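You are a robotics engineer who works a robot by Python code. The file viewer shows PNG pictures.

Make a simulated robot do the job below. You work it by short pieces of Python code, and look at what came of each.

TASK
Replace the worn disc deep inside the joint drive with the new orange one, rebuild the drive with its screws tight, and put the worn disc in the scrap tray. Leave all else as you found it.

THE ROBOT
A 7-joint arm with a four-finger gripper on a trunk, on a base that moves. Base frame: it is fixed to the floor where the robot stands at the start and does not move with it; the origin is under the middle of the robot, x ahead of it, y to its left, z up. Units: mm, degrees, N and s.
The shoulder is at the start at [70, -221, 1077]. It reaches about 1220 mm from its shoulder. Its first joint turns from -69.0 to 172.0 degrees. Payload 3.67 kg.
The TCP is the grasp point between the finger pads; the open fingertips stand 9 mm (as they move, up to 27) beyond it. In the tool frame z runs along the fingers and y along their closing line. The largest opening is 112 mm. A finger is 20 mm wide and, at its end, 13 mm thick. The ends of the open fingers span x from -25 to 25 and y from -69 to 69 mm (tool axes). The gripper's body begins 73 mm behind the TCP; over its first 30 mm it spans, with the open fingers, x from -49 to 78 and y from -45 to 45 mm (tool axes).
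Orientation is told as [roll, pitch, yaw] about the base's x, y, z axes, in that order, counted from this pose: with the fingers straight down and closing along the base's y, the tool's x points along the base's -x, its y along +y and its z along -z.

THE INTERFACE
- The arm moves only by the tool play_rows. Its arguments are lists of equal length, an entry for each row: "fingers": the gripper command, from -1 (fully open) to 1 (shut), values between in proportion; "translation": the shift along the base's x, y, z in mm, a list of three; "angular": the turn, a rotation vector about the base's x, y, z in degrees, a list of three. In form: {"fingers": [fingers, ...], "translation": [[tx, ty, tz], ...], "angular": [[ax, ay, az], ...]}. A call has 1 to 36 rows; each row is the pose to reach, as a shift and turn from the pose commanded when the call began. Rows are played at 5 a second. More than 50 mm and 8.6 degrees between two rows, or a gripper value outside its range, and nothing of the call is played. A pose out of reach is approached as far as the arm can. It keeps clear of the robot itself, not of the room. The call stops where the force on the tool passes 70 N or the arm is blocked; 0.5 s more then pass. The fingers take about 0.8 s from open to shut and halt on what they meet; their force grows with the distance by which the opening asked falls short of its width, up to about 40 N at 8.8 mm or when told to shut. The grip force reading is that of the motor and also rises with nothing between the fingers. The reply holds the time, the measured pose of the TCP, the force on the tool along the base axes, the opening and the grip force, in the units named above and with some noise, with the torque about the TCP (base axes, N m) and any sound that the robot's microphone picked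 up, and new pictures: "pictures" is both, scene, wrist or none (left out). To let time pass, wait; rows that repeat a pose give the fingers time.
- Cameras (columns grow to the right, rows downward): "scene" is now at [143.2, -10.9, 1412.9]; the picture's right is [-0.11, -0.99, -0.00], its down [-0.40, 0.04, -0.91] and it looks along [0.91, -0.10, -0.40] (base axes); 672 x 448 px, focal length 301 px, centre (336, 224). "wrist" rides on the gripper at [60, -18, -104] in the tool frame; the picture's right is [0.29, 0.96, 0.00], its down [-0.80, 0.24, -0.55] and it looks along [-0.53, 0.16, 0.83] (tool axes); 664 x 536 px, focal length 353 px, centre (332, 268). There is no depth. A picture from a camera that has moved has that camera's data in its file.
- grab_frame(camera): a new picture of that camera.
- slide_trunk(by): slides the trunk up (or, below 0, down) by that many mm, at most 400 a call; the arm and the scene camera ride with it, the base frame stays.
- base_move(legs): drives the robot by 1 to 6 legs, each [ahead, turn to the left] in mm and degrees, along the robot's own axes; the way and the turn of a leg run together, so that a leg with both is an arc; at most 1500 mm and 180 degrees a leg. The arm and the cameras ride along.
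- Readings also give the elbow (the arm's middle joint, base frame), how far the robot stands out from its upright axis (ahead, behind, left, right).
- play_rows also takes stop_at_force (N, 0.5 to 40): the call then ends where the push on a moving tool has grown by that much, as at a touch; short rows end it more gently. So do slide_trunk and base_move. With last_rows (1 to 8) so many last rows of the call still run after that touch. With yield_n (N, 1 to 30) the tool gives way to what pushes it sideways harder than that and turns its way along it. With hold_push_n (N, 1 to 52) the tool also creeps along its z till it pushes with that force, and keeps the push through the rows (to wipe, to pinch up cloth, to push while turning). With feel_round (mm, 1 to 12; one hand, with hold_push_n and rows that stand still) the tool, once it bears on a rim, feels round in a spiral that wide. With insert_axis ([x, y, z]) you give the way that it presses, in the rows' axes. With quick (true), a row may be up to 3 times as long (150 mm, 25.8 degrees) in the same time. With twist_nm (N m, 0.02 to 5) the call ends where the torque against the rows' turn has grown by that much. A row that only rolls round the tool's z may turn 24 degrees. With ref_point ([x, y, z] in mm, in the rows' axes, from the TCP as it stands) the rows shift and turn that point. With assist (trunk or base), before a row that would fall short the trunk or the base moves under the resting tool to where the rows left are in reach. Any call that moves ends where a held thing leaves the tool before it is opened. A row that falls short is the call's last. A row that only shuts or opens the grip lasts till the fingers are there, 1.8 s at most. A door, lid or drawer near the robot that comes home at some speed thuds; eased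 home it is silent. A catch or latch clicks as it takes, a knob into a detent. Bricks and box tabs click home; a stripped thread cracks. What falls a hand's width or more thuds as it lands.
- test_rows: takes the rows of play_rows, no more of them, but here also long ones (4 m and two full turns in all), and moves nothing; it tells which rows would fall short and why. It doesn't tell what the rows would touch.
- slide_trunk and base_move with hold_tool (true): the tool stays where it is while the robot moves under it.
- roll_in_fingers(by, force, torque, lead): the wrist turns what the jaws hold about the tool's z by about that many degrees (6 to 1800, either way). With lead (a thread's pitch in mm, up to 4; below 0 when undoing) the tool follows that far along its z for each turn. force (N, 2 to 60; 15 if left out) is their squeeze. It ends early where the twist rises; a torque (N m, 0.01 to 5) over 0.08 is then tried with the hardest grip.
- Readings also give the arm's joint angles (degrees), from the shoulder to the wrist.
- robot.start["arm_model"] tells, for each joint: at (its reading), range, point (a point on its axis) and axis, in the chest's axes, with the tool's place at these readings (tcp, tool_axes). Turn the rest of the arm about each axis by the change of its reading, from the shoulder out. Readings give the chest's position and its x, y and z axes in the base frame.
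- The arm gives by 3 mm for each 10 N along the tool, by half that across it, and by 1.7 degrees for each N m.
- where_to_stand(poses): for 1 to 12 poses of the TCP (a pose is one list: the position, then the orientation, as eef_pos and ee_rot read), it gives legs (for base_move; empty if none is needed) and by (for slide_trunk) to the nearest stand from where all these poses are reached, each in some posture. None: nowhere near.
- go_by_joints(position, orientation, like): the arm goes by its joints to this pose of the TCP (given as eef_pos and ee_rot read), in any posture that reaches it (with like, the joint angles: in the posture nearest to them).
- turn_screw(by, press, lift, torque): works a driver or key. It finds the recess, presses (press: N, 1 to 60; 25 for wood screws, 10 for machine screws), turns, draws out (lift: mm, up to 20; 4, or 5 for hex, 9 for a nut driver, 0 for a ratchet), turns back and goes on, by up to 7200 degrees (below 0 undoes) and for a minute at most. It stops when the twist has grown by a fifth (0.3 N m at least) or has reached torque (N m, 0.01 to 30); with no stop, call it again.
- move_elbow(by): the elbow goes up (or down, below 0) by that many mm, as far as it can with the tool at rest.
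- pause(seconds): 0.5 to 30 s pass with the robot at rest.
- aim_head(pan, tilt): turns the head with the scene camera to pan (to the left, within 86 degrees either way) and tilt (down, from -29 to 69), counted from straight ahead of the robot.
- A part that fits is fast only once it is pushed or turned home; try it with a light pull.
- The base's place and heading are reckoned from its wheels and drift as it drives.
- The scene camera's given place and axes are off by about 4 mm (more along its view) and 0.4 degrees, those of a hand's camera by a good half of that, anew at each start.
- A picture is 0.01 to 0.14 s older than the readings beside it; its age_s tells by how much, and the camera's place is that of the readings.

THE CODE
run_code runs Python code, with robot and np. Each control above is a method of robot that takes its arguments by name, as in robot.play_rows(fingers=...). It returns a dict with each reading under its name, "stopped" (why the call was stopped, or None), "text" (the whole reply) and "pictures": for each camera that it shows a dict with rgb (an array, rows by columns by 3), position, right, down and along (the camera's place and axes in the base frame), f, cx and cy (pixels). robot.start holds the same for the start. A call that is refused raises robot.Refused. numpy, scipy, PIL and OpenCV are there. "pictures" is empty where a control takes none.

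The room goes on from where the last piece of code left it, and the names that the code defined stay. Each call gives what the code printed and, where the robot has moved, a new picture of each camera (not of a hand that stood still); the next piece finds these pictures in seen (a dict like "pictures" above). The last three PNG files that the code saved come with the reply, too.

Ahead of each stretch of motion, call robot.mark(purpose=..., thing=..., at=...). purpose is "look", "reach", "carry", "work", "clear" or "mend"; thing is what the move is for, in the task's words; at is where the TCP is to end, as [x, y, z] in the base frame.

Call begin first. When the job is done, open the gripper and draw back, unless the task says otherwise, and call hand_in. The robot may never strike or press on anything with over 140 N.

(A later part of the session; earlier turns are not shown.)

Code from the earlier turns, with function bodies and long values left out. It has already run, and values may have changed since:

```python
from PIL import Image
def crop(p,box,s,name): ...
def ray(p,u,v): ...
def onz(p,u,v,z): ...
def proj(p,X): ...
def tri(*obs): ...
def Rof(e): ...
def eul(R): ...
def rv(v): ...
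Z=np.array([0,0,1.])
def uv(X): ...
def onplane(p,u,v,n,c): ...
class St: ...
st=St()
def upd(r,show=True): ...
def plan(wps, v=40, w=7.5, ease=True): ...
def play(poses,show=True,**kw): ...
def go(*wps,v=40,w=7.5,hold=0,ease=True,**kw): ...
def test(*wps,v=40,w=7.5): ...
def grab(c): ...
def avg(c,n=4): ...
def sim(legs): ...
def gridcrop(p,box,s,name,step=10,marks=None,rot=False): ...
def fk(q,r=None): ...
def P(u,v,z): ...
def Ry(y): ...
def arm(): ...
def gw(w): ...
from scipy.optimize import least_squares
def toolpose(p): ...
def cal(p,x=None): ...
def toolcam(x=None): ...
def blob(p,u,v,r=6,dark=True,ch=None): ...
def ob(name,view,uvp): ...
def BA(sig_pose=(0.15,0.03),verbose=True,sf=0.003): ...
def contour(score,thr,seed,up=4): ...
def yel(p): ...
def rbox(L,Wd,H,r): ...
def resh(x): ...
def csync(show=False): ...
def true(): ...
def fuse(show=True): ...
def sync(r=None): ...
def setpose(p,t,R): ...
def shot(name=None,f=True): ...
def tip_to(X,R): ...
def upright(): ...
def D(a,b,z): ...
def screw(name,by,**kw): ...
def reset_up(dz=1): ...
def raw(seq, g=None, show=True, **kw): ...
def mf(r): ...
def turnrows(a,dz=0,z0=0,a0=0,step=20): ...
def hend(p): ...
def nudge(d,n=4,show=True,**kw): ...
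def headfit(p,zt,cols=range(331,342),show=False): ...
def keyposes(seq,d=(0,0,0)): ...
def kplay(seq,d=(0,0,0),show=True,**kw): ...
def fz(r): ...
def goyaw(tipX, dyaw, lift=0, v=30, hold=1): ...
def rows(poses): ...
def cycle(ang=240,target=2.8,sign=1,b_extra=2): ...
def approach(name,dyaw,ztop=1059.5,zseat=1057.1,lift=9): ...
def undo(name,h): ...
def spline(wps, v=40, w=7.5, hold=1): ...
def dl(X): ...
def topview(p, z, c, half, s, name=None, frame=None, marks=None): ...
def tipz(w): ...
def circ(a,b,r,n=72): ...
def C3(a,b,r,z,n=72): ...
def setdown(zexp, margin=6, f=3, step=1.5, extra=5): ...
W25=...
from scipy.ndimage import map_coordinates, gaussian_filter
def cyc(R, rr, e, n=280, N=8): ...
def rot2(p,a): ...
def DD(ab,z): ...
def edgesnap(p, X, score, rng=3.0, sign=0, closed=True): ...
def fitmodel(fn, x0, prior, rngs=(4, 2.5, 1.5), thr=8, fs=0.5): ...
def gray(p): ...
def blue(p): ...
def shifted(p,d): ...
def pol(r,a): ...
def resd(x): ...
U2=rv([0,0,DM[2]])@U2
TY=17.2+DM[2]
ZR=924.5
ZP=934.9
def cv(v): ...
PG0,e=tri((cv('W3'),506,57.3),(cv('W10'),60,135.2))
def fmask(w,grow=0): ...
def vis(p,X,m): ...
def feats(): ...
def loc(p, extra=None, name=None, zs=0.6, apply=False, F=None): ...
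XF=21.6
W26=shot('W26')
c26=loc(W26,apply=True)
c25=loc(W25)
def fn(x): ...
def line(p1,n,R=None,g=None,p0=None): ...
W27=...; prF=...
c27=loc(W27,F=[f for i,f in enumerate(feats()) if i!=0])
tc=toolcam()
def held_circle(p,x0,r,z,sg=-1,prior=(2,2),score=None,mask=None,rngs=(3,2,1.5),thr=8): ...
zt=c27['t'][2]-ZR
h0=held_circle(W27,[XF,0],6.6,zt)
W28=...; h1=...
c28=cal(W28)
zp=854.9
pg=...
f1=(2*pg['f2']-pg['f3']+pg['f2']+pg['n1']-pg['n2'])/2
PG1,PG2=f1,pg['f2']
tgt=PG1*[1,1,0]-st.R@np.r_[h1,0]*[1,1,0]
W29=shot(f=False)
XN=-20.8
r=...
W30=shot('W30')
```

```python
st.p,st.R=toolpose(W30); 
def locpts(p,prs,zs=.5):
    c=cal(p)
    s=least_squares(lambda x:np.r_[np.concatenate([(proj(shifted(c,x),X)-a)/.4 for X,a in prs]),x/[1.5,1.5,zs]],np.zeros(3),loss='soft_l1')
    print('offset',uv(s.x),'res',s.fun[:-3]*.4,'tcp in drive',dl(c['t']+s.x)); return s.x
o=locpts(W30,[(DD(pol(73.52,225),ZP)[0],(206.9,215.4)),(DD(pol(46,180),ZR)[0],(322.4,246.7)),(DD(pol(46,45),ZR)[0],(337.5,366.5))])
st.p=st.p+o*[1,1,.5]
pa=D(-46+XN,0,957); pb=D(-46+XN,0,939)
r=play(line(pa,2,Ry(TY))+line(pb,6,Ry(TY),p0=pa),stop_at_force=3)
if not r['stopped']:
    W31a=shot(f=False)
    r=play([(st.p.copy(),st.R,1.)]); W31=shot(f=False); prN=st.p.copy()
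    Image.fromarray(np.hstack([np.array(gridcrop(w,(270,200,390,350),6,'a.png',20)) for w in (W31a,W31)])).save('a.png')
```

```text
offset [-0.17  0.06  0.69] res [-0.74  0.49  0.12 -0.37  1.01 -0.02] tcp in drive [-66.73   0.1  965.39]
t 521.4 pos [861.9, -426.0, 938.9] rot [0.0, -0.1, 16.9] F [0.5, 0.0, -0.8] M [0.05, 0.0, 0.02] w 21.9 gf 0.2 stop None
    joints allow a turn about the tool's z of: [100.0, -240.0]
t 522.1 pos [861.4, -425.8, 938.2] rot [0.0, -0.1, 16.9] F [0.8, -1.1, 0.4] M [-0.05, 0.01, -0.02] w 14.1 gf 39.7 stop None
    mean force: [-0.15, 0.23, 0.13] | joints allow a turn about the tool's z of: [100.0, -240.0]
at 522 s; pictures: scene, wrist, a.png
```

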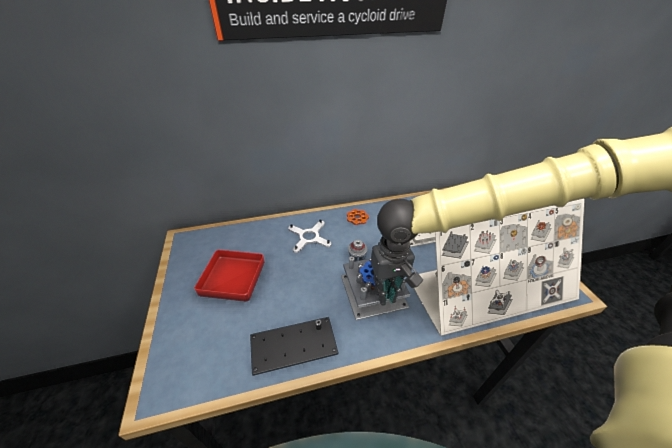

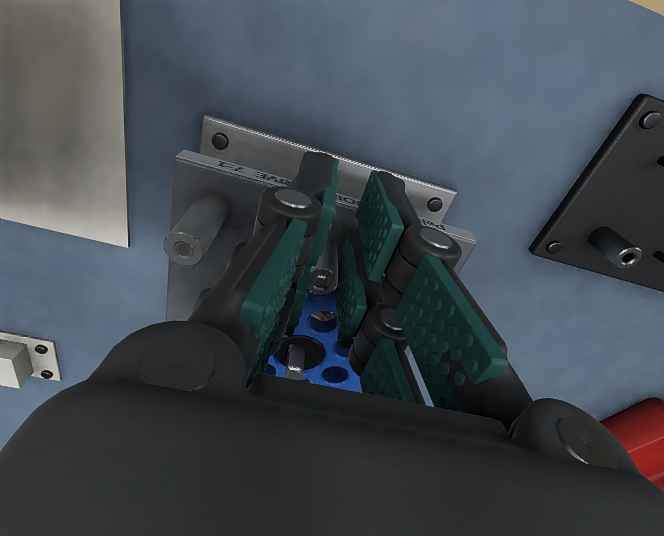

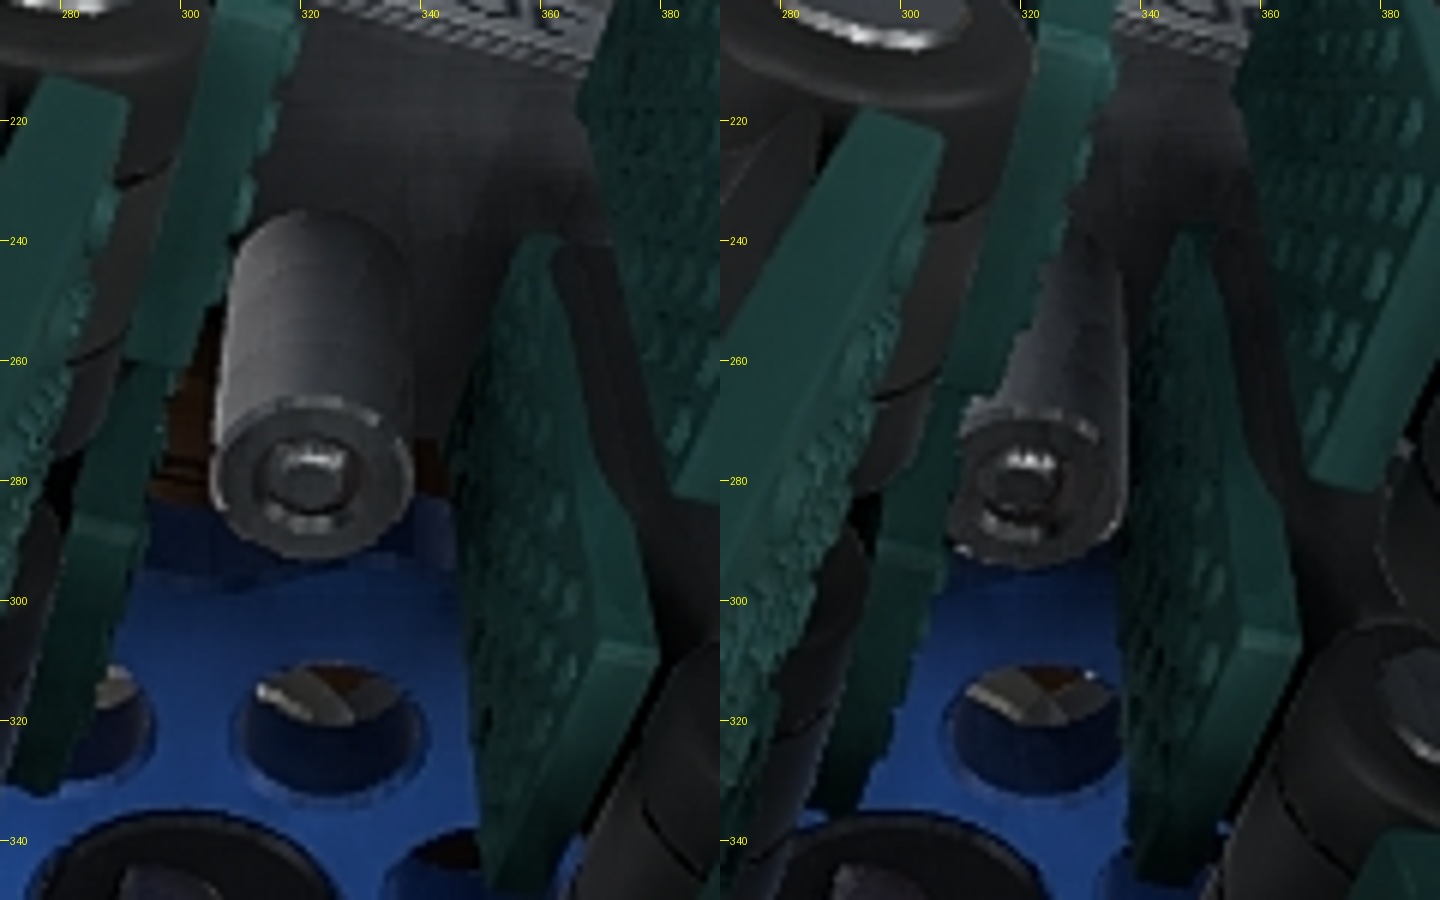

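```python
robot.mark(purpose='carry',thing='near roller, to a peg',at=(PG2*[1,1,0]+U2*XN+Z*886).tolist())
r=play([(prN+Z*z,st.R,1) for z in (1.5,4,8,14,21,28,35)],stop_at_force=8)
if not r['stopped']:
    Wx=shot(f=False); h2=onz(tc,321,281,14.5)[:2]; print(h2)
    tgt=PG2*[1,1,0]-st.R@np.r_[h2,0]*[1,1,0]
    r=play(spline([(st.p+Z*14,None,1),(P(690,-570,990),None,1),(P(676,-455,955),None,1),(tgt+Z*906,None,1)],v=[14,30,30,18],hold=2)); arm()
    W32=shot('W32')
    gridcrop(W32,(200,100,500,340),4.5,'a.png',20,marks=[proj(cal(W32),PG1),proj(cal(W32),PG2),proj(cal(W32),pg['f3']),proj(cal(W32),pg['n1']),proj(cal(W32),pg['n2']),proj(cal(W32),pg['n3'])])
    gridcrop(W32,(290,220,360,310),12,'b.png')
```

```text
t 524.2 pos [861.2, -427.4, 974.2] rot [0.0, -0.1, 16.9] F [-0.2, 0.4, -0.4] M [0.0, -0.02, 0.01] w 14.1 gf 39.7 stop None
    joints allow a turn about the tool's z of: [100.0, -240.0]
[-21.81   0.23]
t 527.1 pos [769.9, -227.7, 905.3] rot [0.0, 0.0, 16.9] F [0.1, -0.7, -0.5] M [-0.04, 0.01, 0.02] w 14.1 gf 39.7 stop None
    mean force: [0.38, 0.18, -0.87] | joints allow a turn about the tool's z of: [70.0, -270.0]
q [108.8, 28.7, 54.8, 130.6, -94.0, -59.8, 97.5] elbow [ 691.56 -853.49 1371.77] wrist [ 672.26 -438.49 1128.45] forearm-card 206 tcp uv [ 672.76 -438.16  905.3 ]
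  innov [-0.52  0.35 -0.7 ] [-0.66 -0.71 -0.83] [ 0.05 -0.01  0.1 ] -> est [ 673.   -438.6   905.65] [ 0.02 -0.01 16.94]
at 527 s; pictures: scene, wrist, a.png, b.png
```

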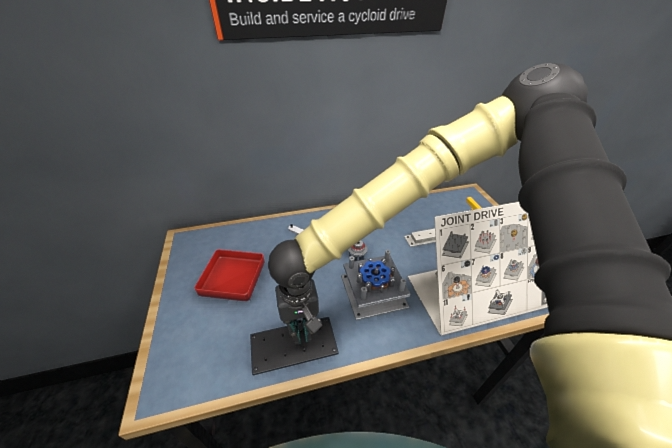

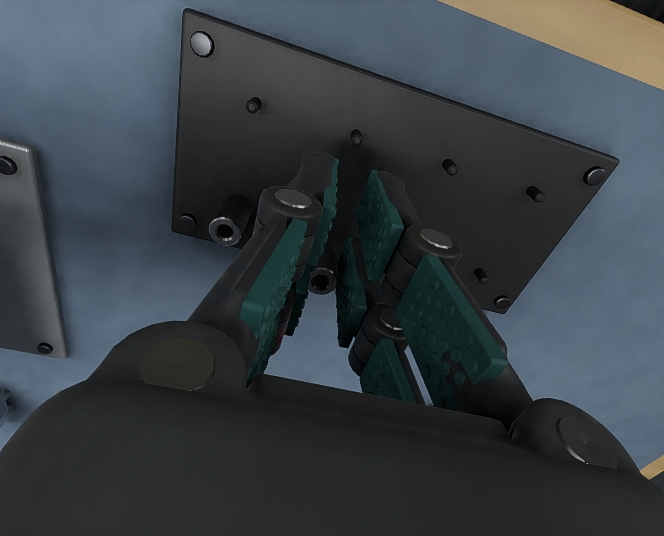

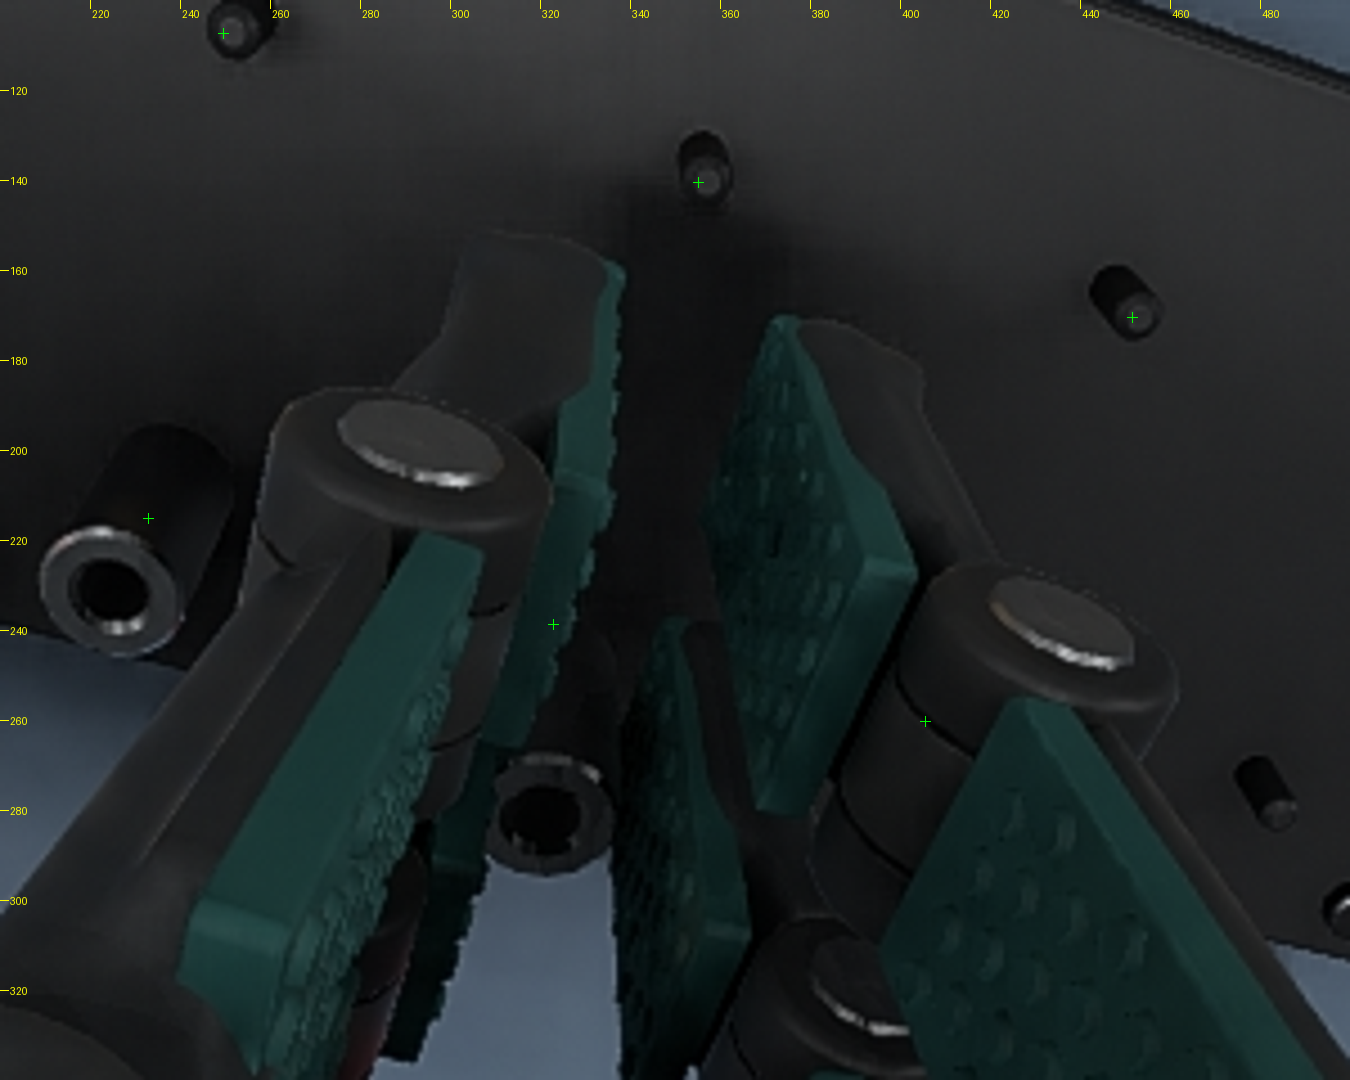

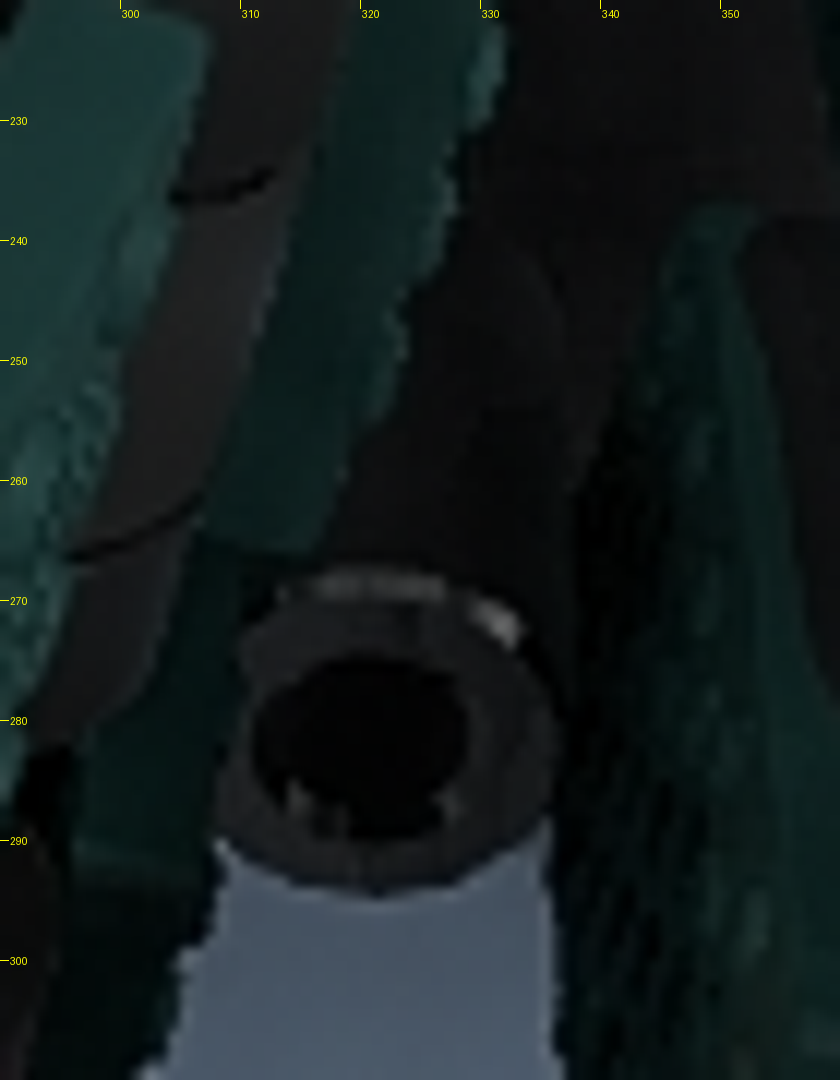

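```python
o=locpts(W32,[(pg['n1'],(251.8,106.8)),(pg['n2'],(357,140.2)),(pg['n3'],(453,170.2)),(pg['f4'],(484,279.5))]); st.p=st.p+o*[1,1,.5]
tgt=PG2*[1,1,0]-st.R@np.r_[-21.4,0.1,0]*[1,1,0]; print(uv(tgt-st.p))
r=play(line(tgt+Z*899,3),show=False)
r=setdown(887,f=4,extra=2); ppeg2=st.p.copy()
W33=shot(f=False); gridcrop(W33,(290,220,360,310),12,'b.png')
```

```text
offset [ 0.36 -0.72  0.21] res [-0.21  0.12  0.17 -0.09  0.44 -0.09 -0.66  0.12] tcp in drive [-96.65 215.56 905.86]
[   0.33    0.93 -905.75]
NO TOUCH [ 673.69 -438.4   885.5 ] F [-0.2, -1.1, 3.4] w 14.1
at 531 s; pictures: scene, wrist, b.png
```

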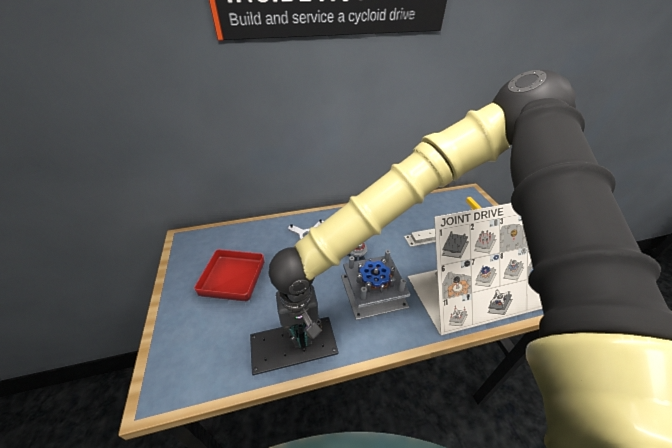

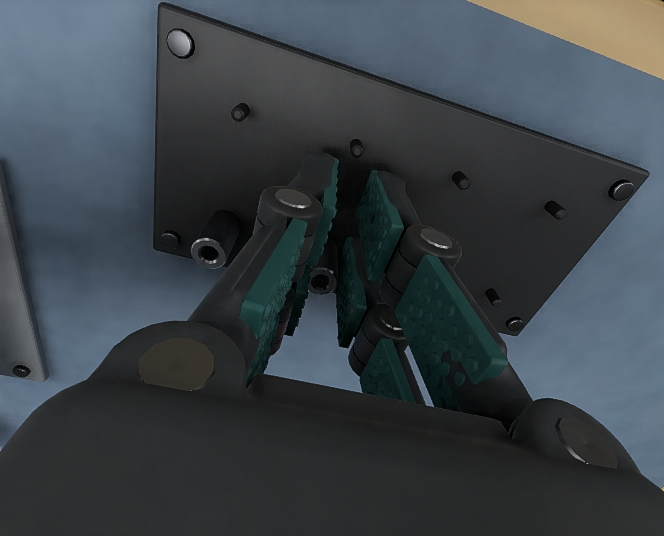

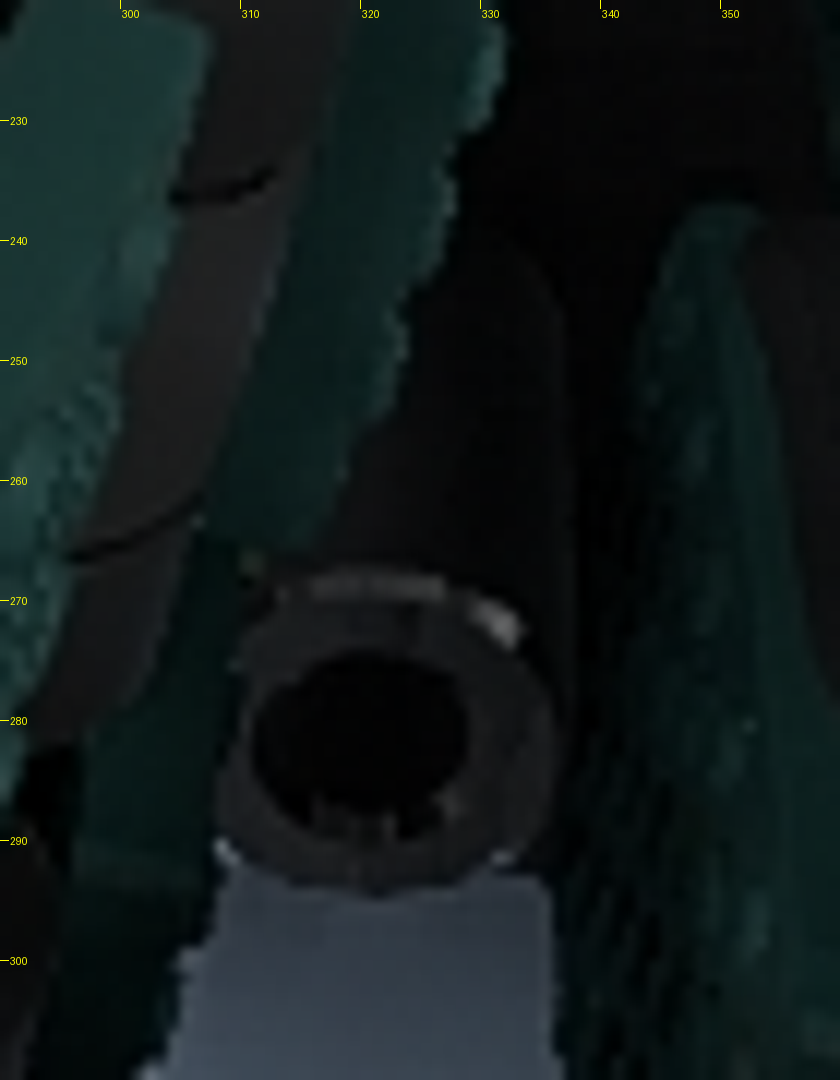

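```python
robot.mark(purpose='clear',thing='near roller',at=(st.p+Z*30).tolist())
r=play([(st.p.copy(),st.R,gw(22))],show=False)
RD=Ry(TY+90); GONE={'rF','rN'}
robot.mark(purpose='reach',thing='blue disc',at=D(0,0,937.7).tolist())
r=play(spline([(st.p+Z*28,None,None),(P(700,-490,965),Ry(TY+25),gw(45)),(P(755,-610,985),Ry(TY+72),gw(85)),(D(0,0,972),RD,gw(92))],v=[14,28,30,18],hold=2)); arm()
W34=shot('W34'); c34=loc(W34,name='a.png')
```

```text
t 536.0 pos [925.3, -406.0, 971.8] rot [0.1, -0.3, 106.9] F [-0.6, 0.4, -0.1] M [-0.02, -0.01, 0.0] w 91.3 gf 0.0 stop None
    mean force: [-0.07, 0.34, -0.1] | joints allow a turn about the tool's z of: [200.0, -140.0]
q [117.0, 54.9, 51.7, 124.3, -85.5, -68.6, -27.1] elbow [  537.1  -1038.24  1363.69] wrist [ 770.72 -653.76 1192.16] forearm-card 134 tcp uv [ 770.75 -653.43  971.8 ]
  innov [-0.41  0.94 -0.2 ] [ 1.34 -0.17 -0.94] [0.29 0.14 0.03] -> est [ 771.42 -654.15  971.68] [  0.02  -0.14 106.92]
loc offset [-0.    0.7  -0.21] yaw -0.09 (397, 0.3532298662694316) tcp in drive [  0.26   0.92 971.47]
at 536 s; pictures: scene, wrist, a.png
```

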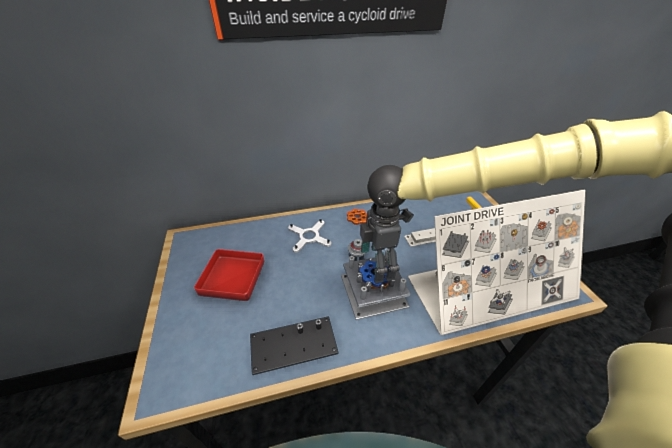

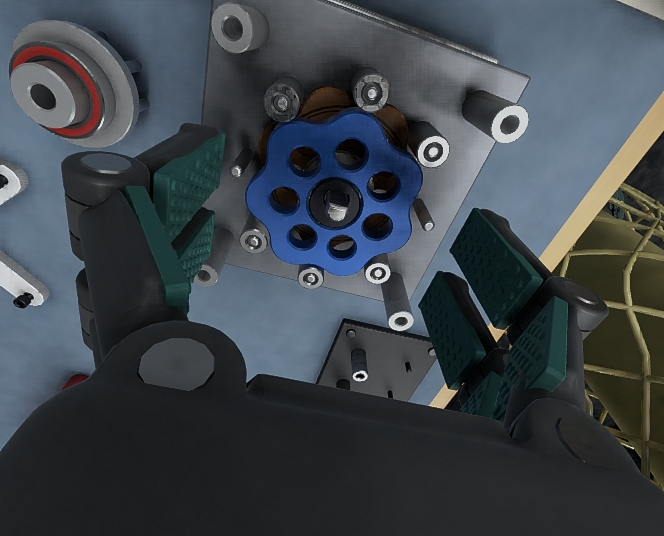

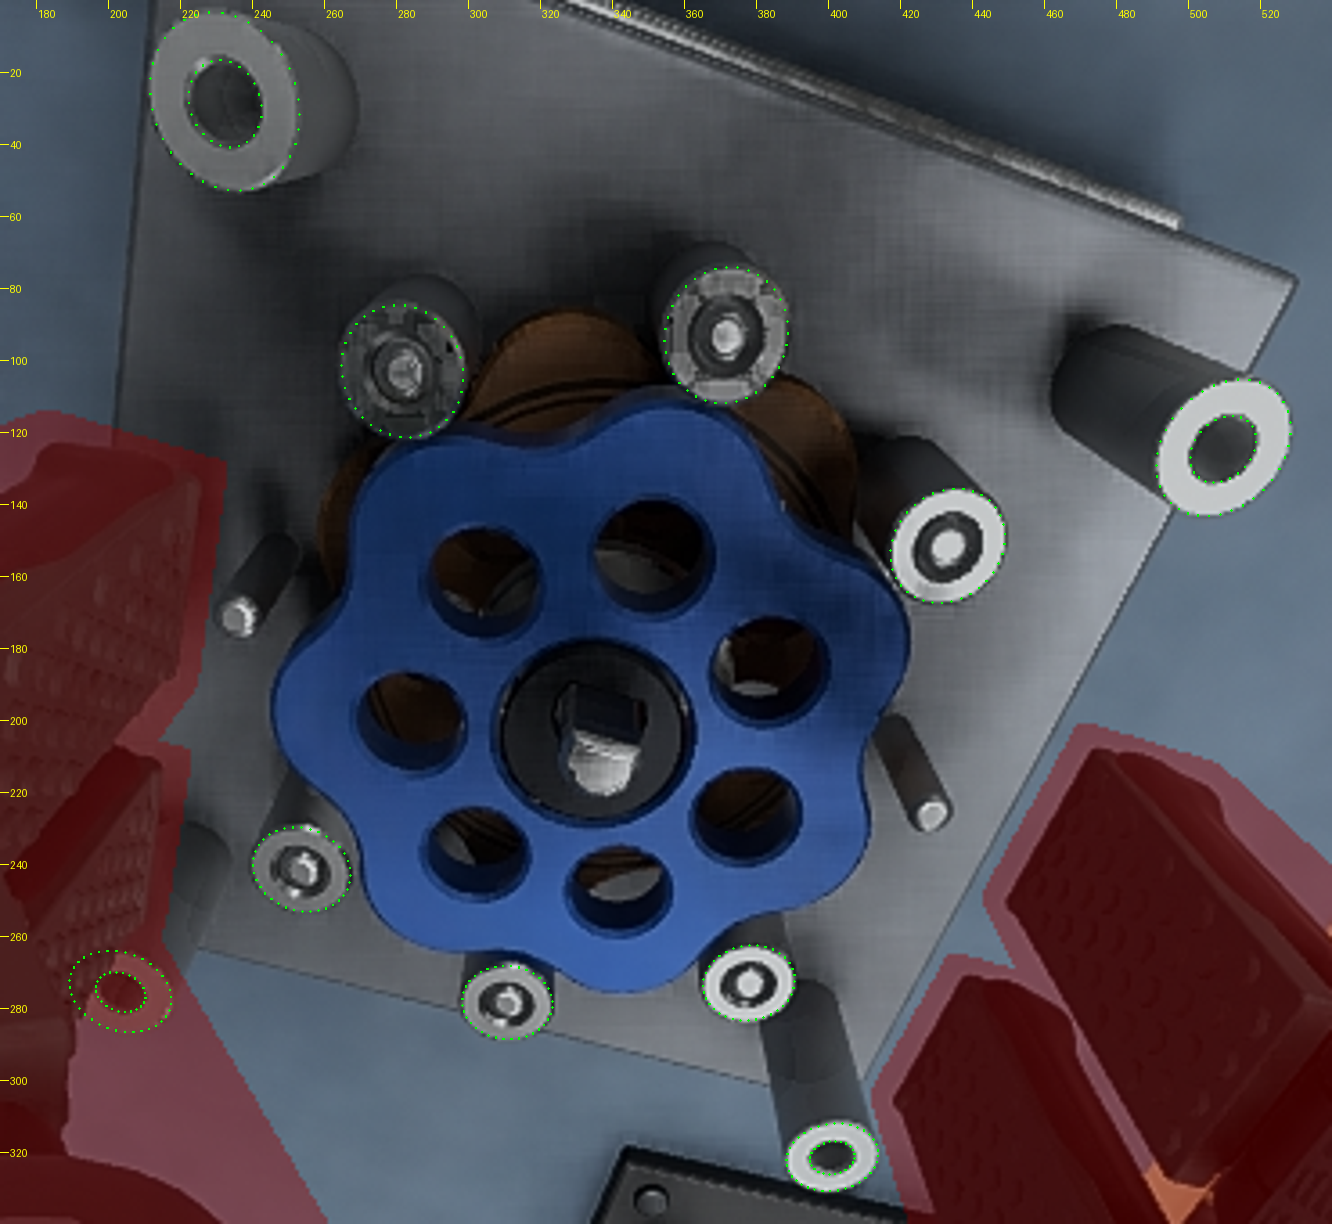

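```python
c34=loc(W34,apply=True)
def fn(x):
    X=DD(rot2(cyc(46,x[4],3),x[2])+x[:2],x[3]); return [(c25,X,blue(W25),-1,None),(c26,X,blue(W26),-1,None),(c34,X,blue(W34),-1,None)]
BL=fitmodel(fn,[0,3,-90,922,7.3],[5,5,9,2,1]); print('blue',BL,fitmodel.info)
def fn(x): return [(c,DD(circ(*(pol(x[4],x[2]+k*360/7)+x[:2]),x[5],30),x[3]),blue(w),1,None) for c,w in((c25,W25),(c26,W26),(c34,W34)) for k in range(7)]
print('holes',fitmodel(fn,[0,2.8,-90,923,23.5,7],[2,2,3,2,1,1],rngs=(3,2,1.5)))
pa=D(0,0,962); pb=D(0,0,937.7)
r=play(line(pa,2,RD,gw(89))+line(pb,6,RD,gw(89),p0=pa),stop_at_force=3)
if not r['stopped']:
    r=play([(st.p.copy(),st.R,gw(70))]); W35=shot(f=False); pblue=st.p.copy()
    if r['grasp_force']>20 and 78<r['width']<84:
        robot.mark(purpose='carry',thing='blue disc',at=P(890,-490,862).tolist())
        r=play([(pblue+Z*z,st.R,st.g) for z in (1,2.5,5,8,12,16,21,27,33,33)],stop_at_force=8)
    W36=shot(f=False); gridcrop(W36,(170,60,540,380),3.5,'a.png',20)
```

```text
loc offset [-0.    0.7  -0.21] yaw -0.09 (397, 0.3532298662694316) tcp in drive [  0.26   0.92 971.47]
blue [  0.12   2.5  -90.06 923.03   7.77] (726, 0.20847286441205645)
holes [  0.12   2.52 -90.12 923.27  23.49   6.78]
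t 538.0 pos [925.0, -407.0, 938.3] rot [-0.1, -0.1, 107.0] F [-0.2, 0.2, 0.4] M [-0.01, 0.02, 0.01] w 88.6 gf 0.0 stop None
    joints allow a turn about the tool's z of: [190.0, -140.0]
t 538.6 pos [925.2, -406.7, 938.1] rot [-0.1, -0.1, 107.0] F [-0.8, -0.7, 0.5] M [0.05, -0.04, -0.03] w 80.8 gf 39.9 stop None
    mean force: [0.33, -0.28, -0.05] | joints allow a turn about the tool's z of: [190.0, -140.0]
t 540.9 pos [925.8, -406.3, 972.3] rot [-0.1, -0.1, 107.0] F [-0.3, 0.3, -1.6] M [-0.03, -0.01, 0.01] w 80.8 gf 39.8 stop None
    joints allow a turn about the tool's z of: [200.0, -140.0]
at 541 s; pictures: scene, wrist, a.png
```

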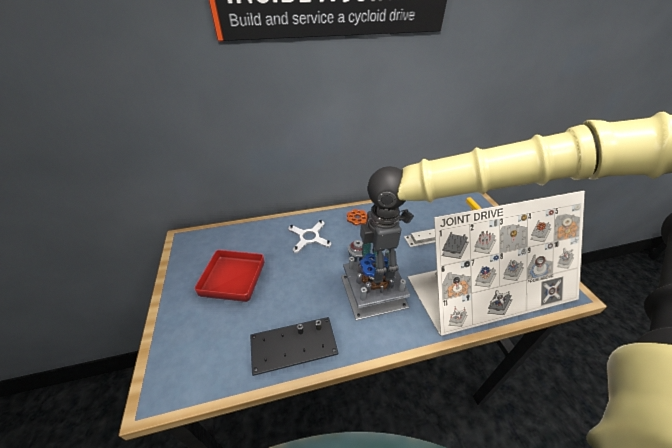

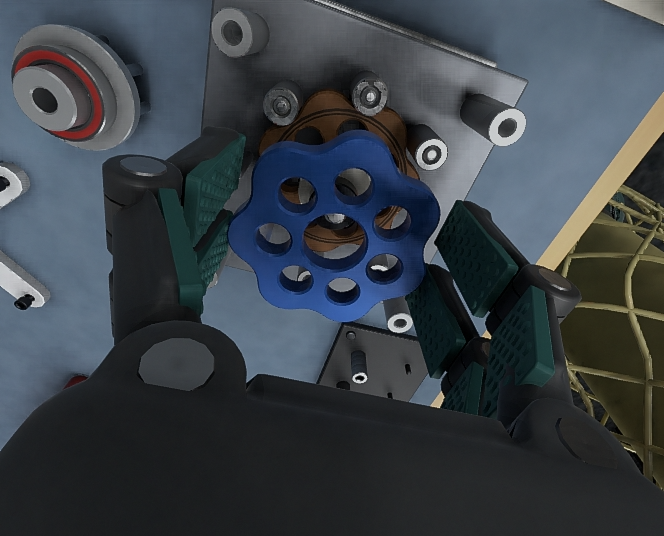

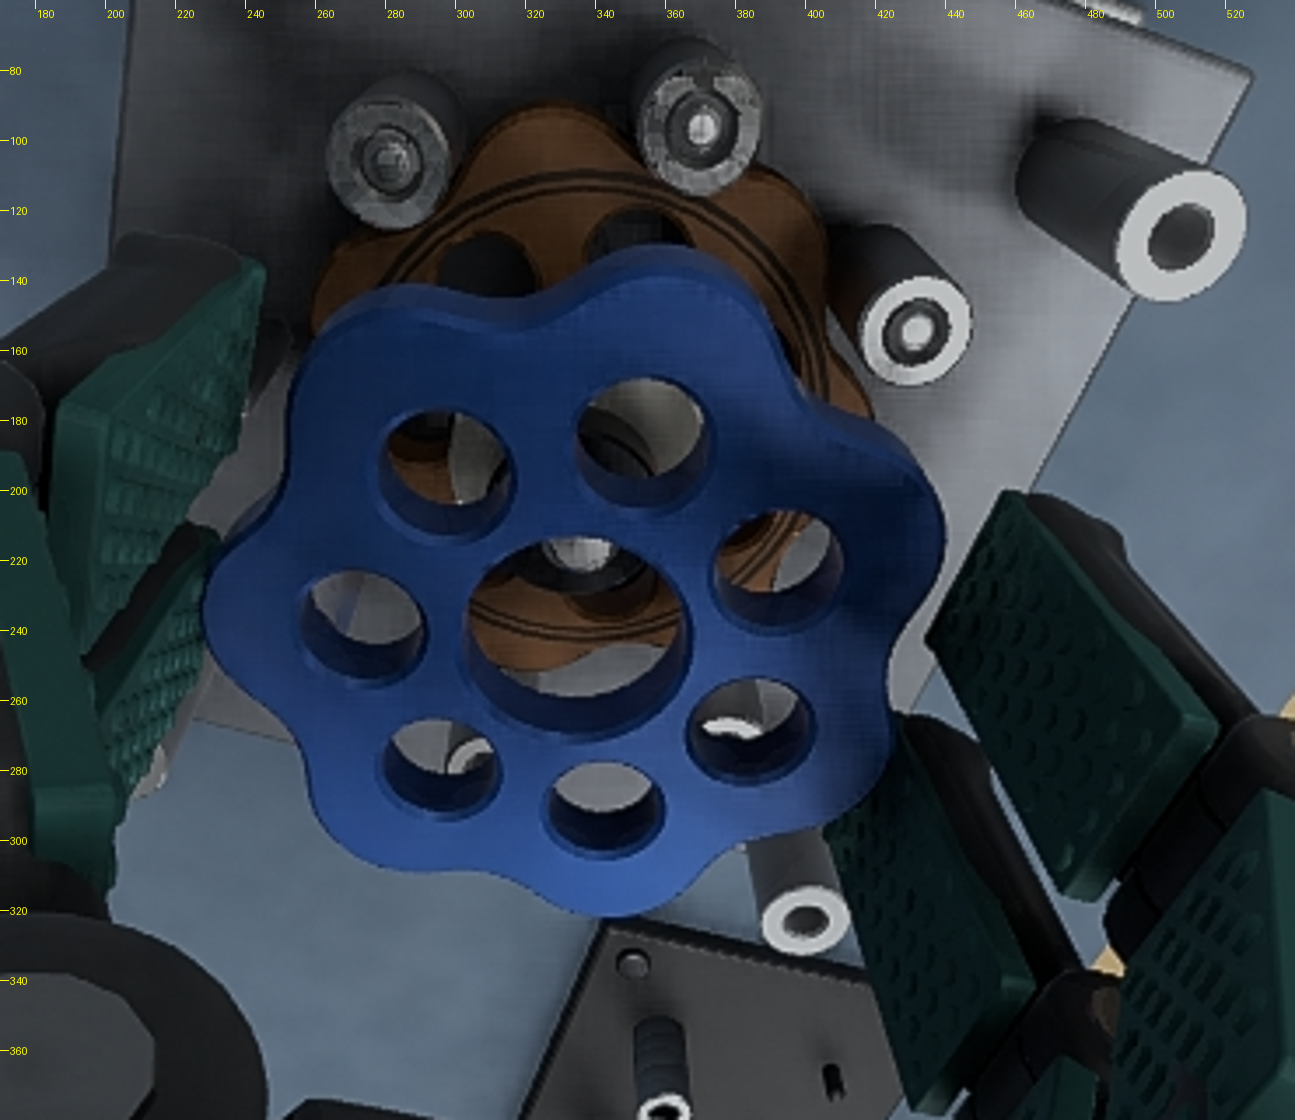

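```python
E=2.5
def orange(p): a=p['rgb'].astype(float); return gaussian_filter(a[...,0]-a[...,2],.5)
OL=cyc(46,7.77,3,210)
def discpts():
    return [(OL,-1)]+[(circ(*pol(23.5,k*360/7),6.78,24),1) for k in range(7)]+[(circ(0,0,12.2,36),1)]
def held_disc(p,score,x0,name=None):
    # x: tool x,y,z of the top face's middle, lobe angle in the tool's xy, tilts
    tc=toolcam(); m=fmask(p['w'])
    def pts(x,q): return np.c_[rot2(q,x[3]),np.zeros(len(q))]@rv([x[4],x[5],0]).T+x[:3]
    def fn(x): return [(tc,pts(x,q),score,sg,None) for q,sg in discpts()]
    x=fitmodel(fn,x0,[3,3,2,5,1.5,1.5],rngs=(5,3,1.5),thr=6)
    if name: gridcrop(p,(200,100,480,340),4.5,name,20,marks=[proj(tc,c[1]) for c in fn(x)])
    print('held',x,fitmodel.info); return x
HB0=held_disc(W35,blue(W35),[-2.5,0,14.6,0,0,0]); HB=held_disc(W36,blue(W36),HB0)
pblue_t=P(890,-490,0)
r=play(spline([(st.p+Z*8,None,None),(P(825,-580,980),None,None),(P(882,-500,925),None,None),(pblue_t+Z*869,None,None)],v=[10,30,28,18],hold=0)); fuse()
r=setdown(861,f=3,extra=4); pblue_t=st.p.copy()
if r['stopped'] or r['contact_force'][2]>1:
    robot.mark(purpose='clear',thing='blue disc',at=(st.p+Z*30).tolist())
    r=play([(st.p.copy(),st.R,gw(92))],show=False); W37=shot(f=False)
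    RC=Ry(TY+22.5)
    robot.mark(purpose='reach',thing='black cam',at=D(0,E,944).tolist())
    r=play(spline([(st.p+Z*30,None,None),(P(870,-520,960),Ry(TY+70),gw(70)),(P(795,-620,990),Ry(TY+35),gw(45)),(D(0,E,975),RC,gw(40))],v=[15,28,28,18],hold=2)); arm()
    W38=shot('W38'); c38=loc(W38,name='a.png'); gridcrop(W38,(260,120,410,280),8,'b.png')
```

```text
held [-3.34  0.28 15.33 -0.14 -0.55 -0.46] (418, 0.24024312261986114)
held [-3.41  0.35 15.63 -0.01 -0.48 -0.73] (410, 0.2549515615366177)
t 544.1 pos [993.1, -214.6, 869.6] rot [-0.1, -0.1, 107.0] F [-0.7, 0.7, -0.8] M [0.02, -0.02, -0.02] w 80.8 gf 39.7 stop None
    joints allow a turn about the tool's z of: [270.0, -150.0]
  innov [0.4  0.63 0.6 ] [-0.6  -0.79  1.55] [ 0.06 -0.07  0.06] -> est [ 889.95 -490.04  869.5 ] [ -0.04  -0.02 106.93]
touch [ 889.95 -490.04  862.66] F [0.4, -0.2, -0.5] w 80.8 
t 550.0 pos [923.2, -404.7, 974.0] rot [-0.3, 0.0, 39.1] F [-0.5, -0.1, -0.7] M [-0.01, -0.02, -0.02] w 40.1 gf 0.1 stop None
    mean force: [-0.23, -0.52, -0.37] | joints allow a turn about the tool's z of: [130.0, -210.0]
q [121.6, 52.4, 46.4, 124.6, -83.9, -65.6, 41.1] elbow [  540.3  -1025.22  1392.91] wrist [ 768.5  -649.76 1196.16] forearm-card 143 tcp uv [ 769.11 -651.58  974.  ]
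  innov [-2.04  0.28 -1.  ] [ 0.04 -0.78  1.73] [-0.27 -0.18 -0.29] -> est [ 770.51 -652.02  975.23] [-0.15  0.01 39.27]
loc offset [-0.36  0.18 -0.19] yaw -0.22 (235, 0.4940699265268564) tcp in drive [ -0.99   2.53 975.05]
at 550 s; pictures: scene, wrist, a.png, b.png
```

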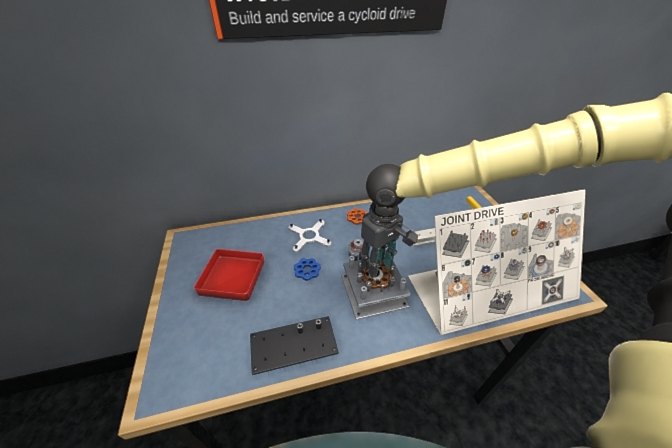

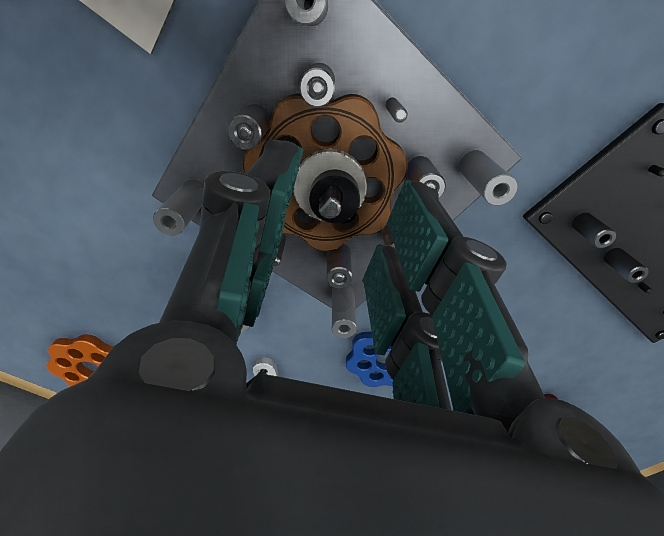

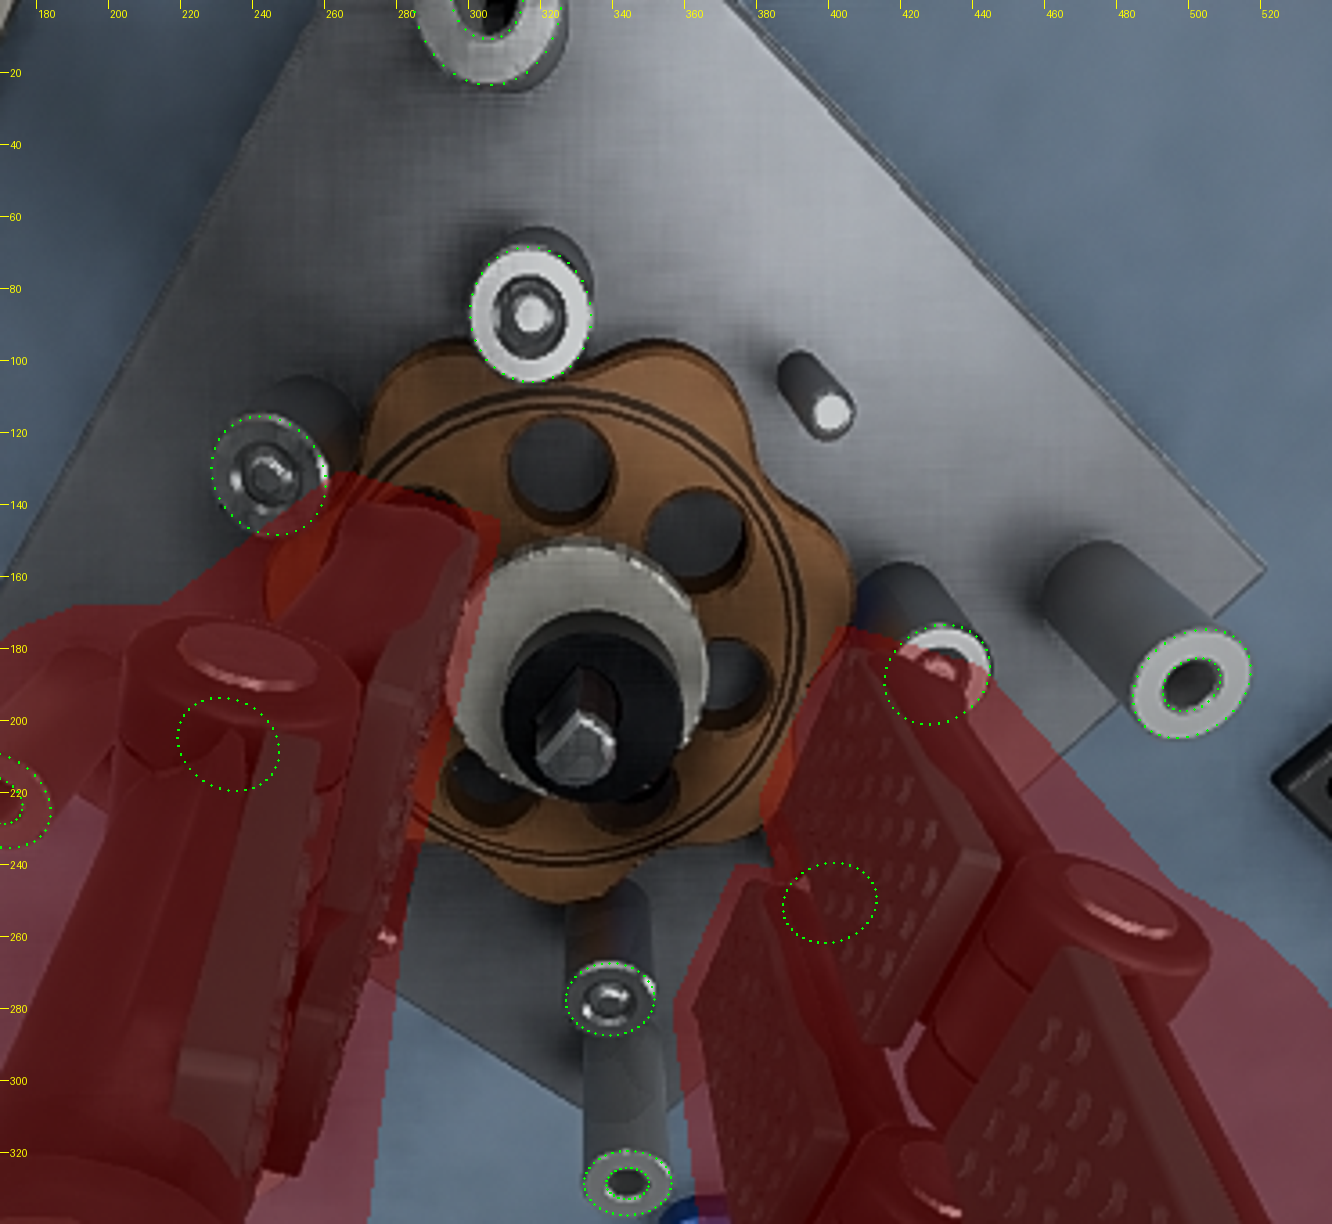

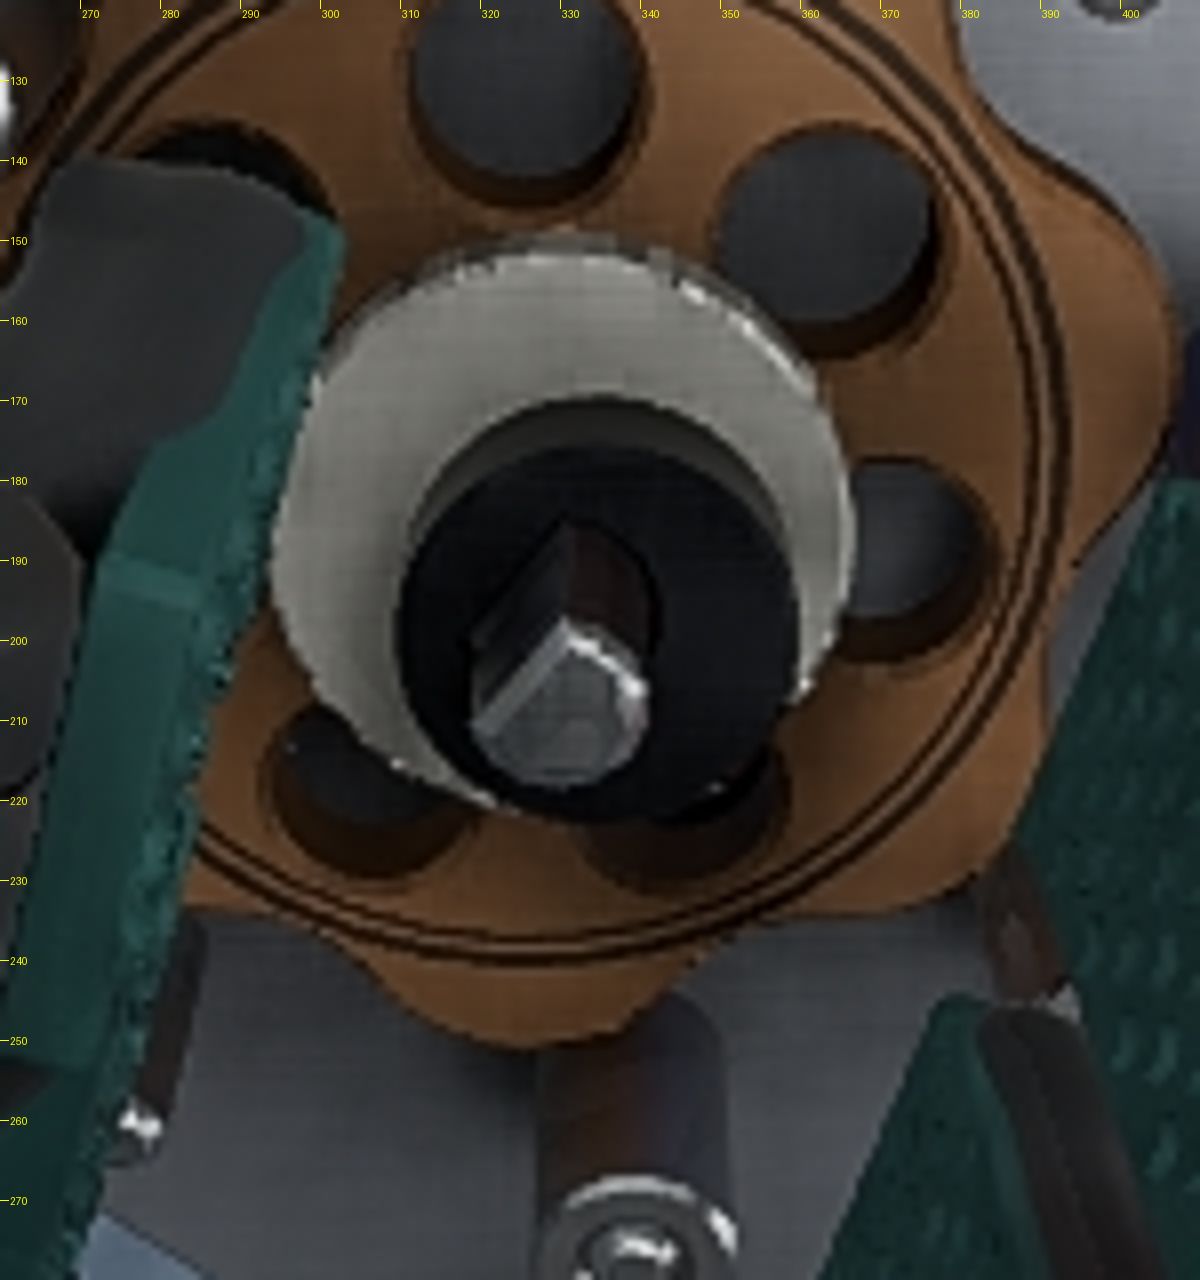

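```python
m38=fmask(40)
def fn(x):
    o=[]
    for q,sg in discpts()[:8]:
        X=DD(rot2(q,x[2])+x[:2],x[3]); d=np.linalg.norm(proj(c38,X)-[330,188],axis=1)
        o.append((c38,X,orange(W38),sg,vis(c38,X,m38)&(d>42)))
    return o
WO=fitmodel(fn,[0,-2.5,90,908],[1,1,3,3],rngs=(4,2,1.5),thr=5); print('worn',WO,fitmodel.info)
g38=gray(W38)
def fn(x):
    X=DD(circ(x[0],x[1],x[2],60),x[3]); d=np.linalg.norm(proj(c38,X)-[334.5,199],axis=1); return [(c38,X,g38,-1,vis(c38,X,m38)&(d>28))]
SP=fitmodel(fn,[0,0,18,913],[.2,.2,2,3],rngs=(4,2,1.5)); print('spacer',SP,fitmodel.info)
cam_top=lambda x:DD(circ(x[0],x[1],x[2],60),x[3])
def Dshape(r=5,flat=3.,n=40):
    # D section with its flat toward -b
    a0=np.arcsin(flat/r); t=np.linspace(-a0,np.pi+a0,n); arc=np.c_[r*np.cos(t),r*np.sin(t)]
    return np.vstack([arc,np.linspace(arc[-1],arc[0],12)[1:-1]])
gridcrop(W38,(280,140,390,250),11,'b.png',marks=[proj(c38,fn(SP)[0][1]),proj(c38,cam_top([0,2.5,11.8,923])),proj(c38,cam_top([0,2.5,11.8,913])),proj(c38,DD(Dshape(4.6,2.4),937))])
gridcrop(W26,(350,0,460,90),11,'a.png',marks=[proj(c26,cam_top([0,2.5,11.8,923])),proj(c26,DD(Dshape(4.6,2.4),937)),proj(c26,DD(Dshape(5.2,3.2),923))])
```

```text
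worn [ -0.    -3.28  90.21 907.55] (129, 0.24560008601722777)
spacer [  0.07  -0.09  17.98 913.48] (38, 0.1159284267021687)
at 550 s; pictures: b.png, a.png
```

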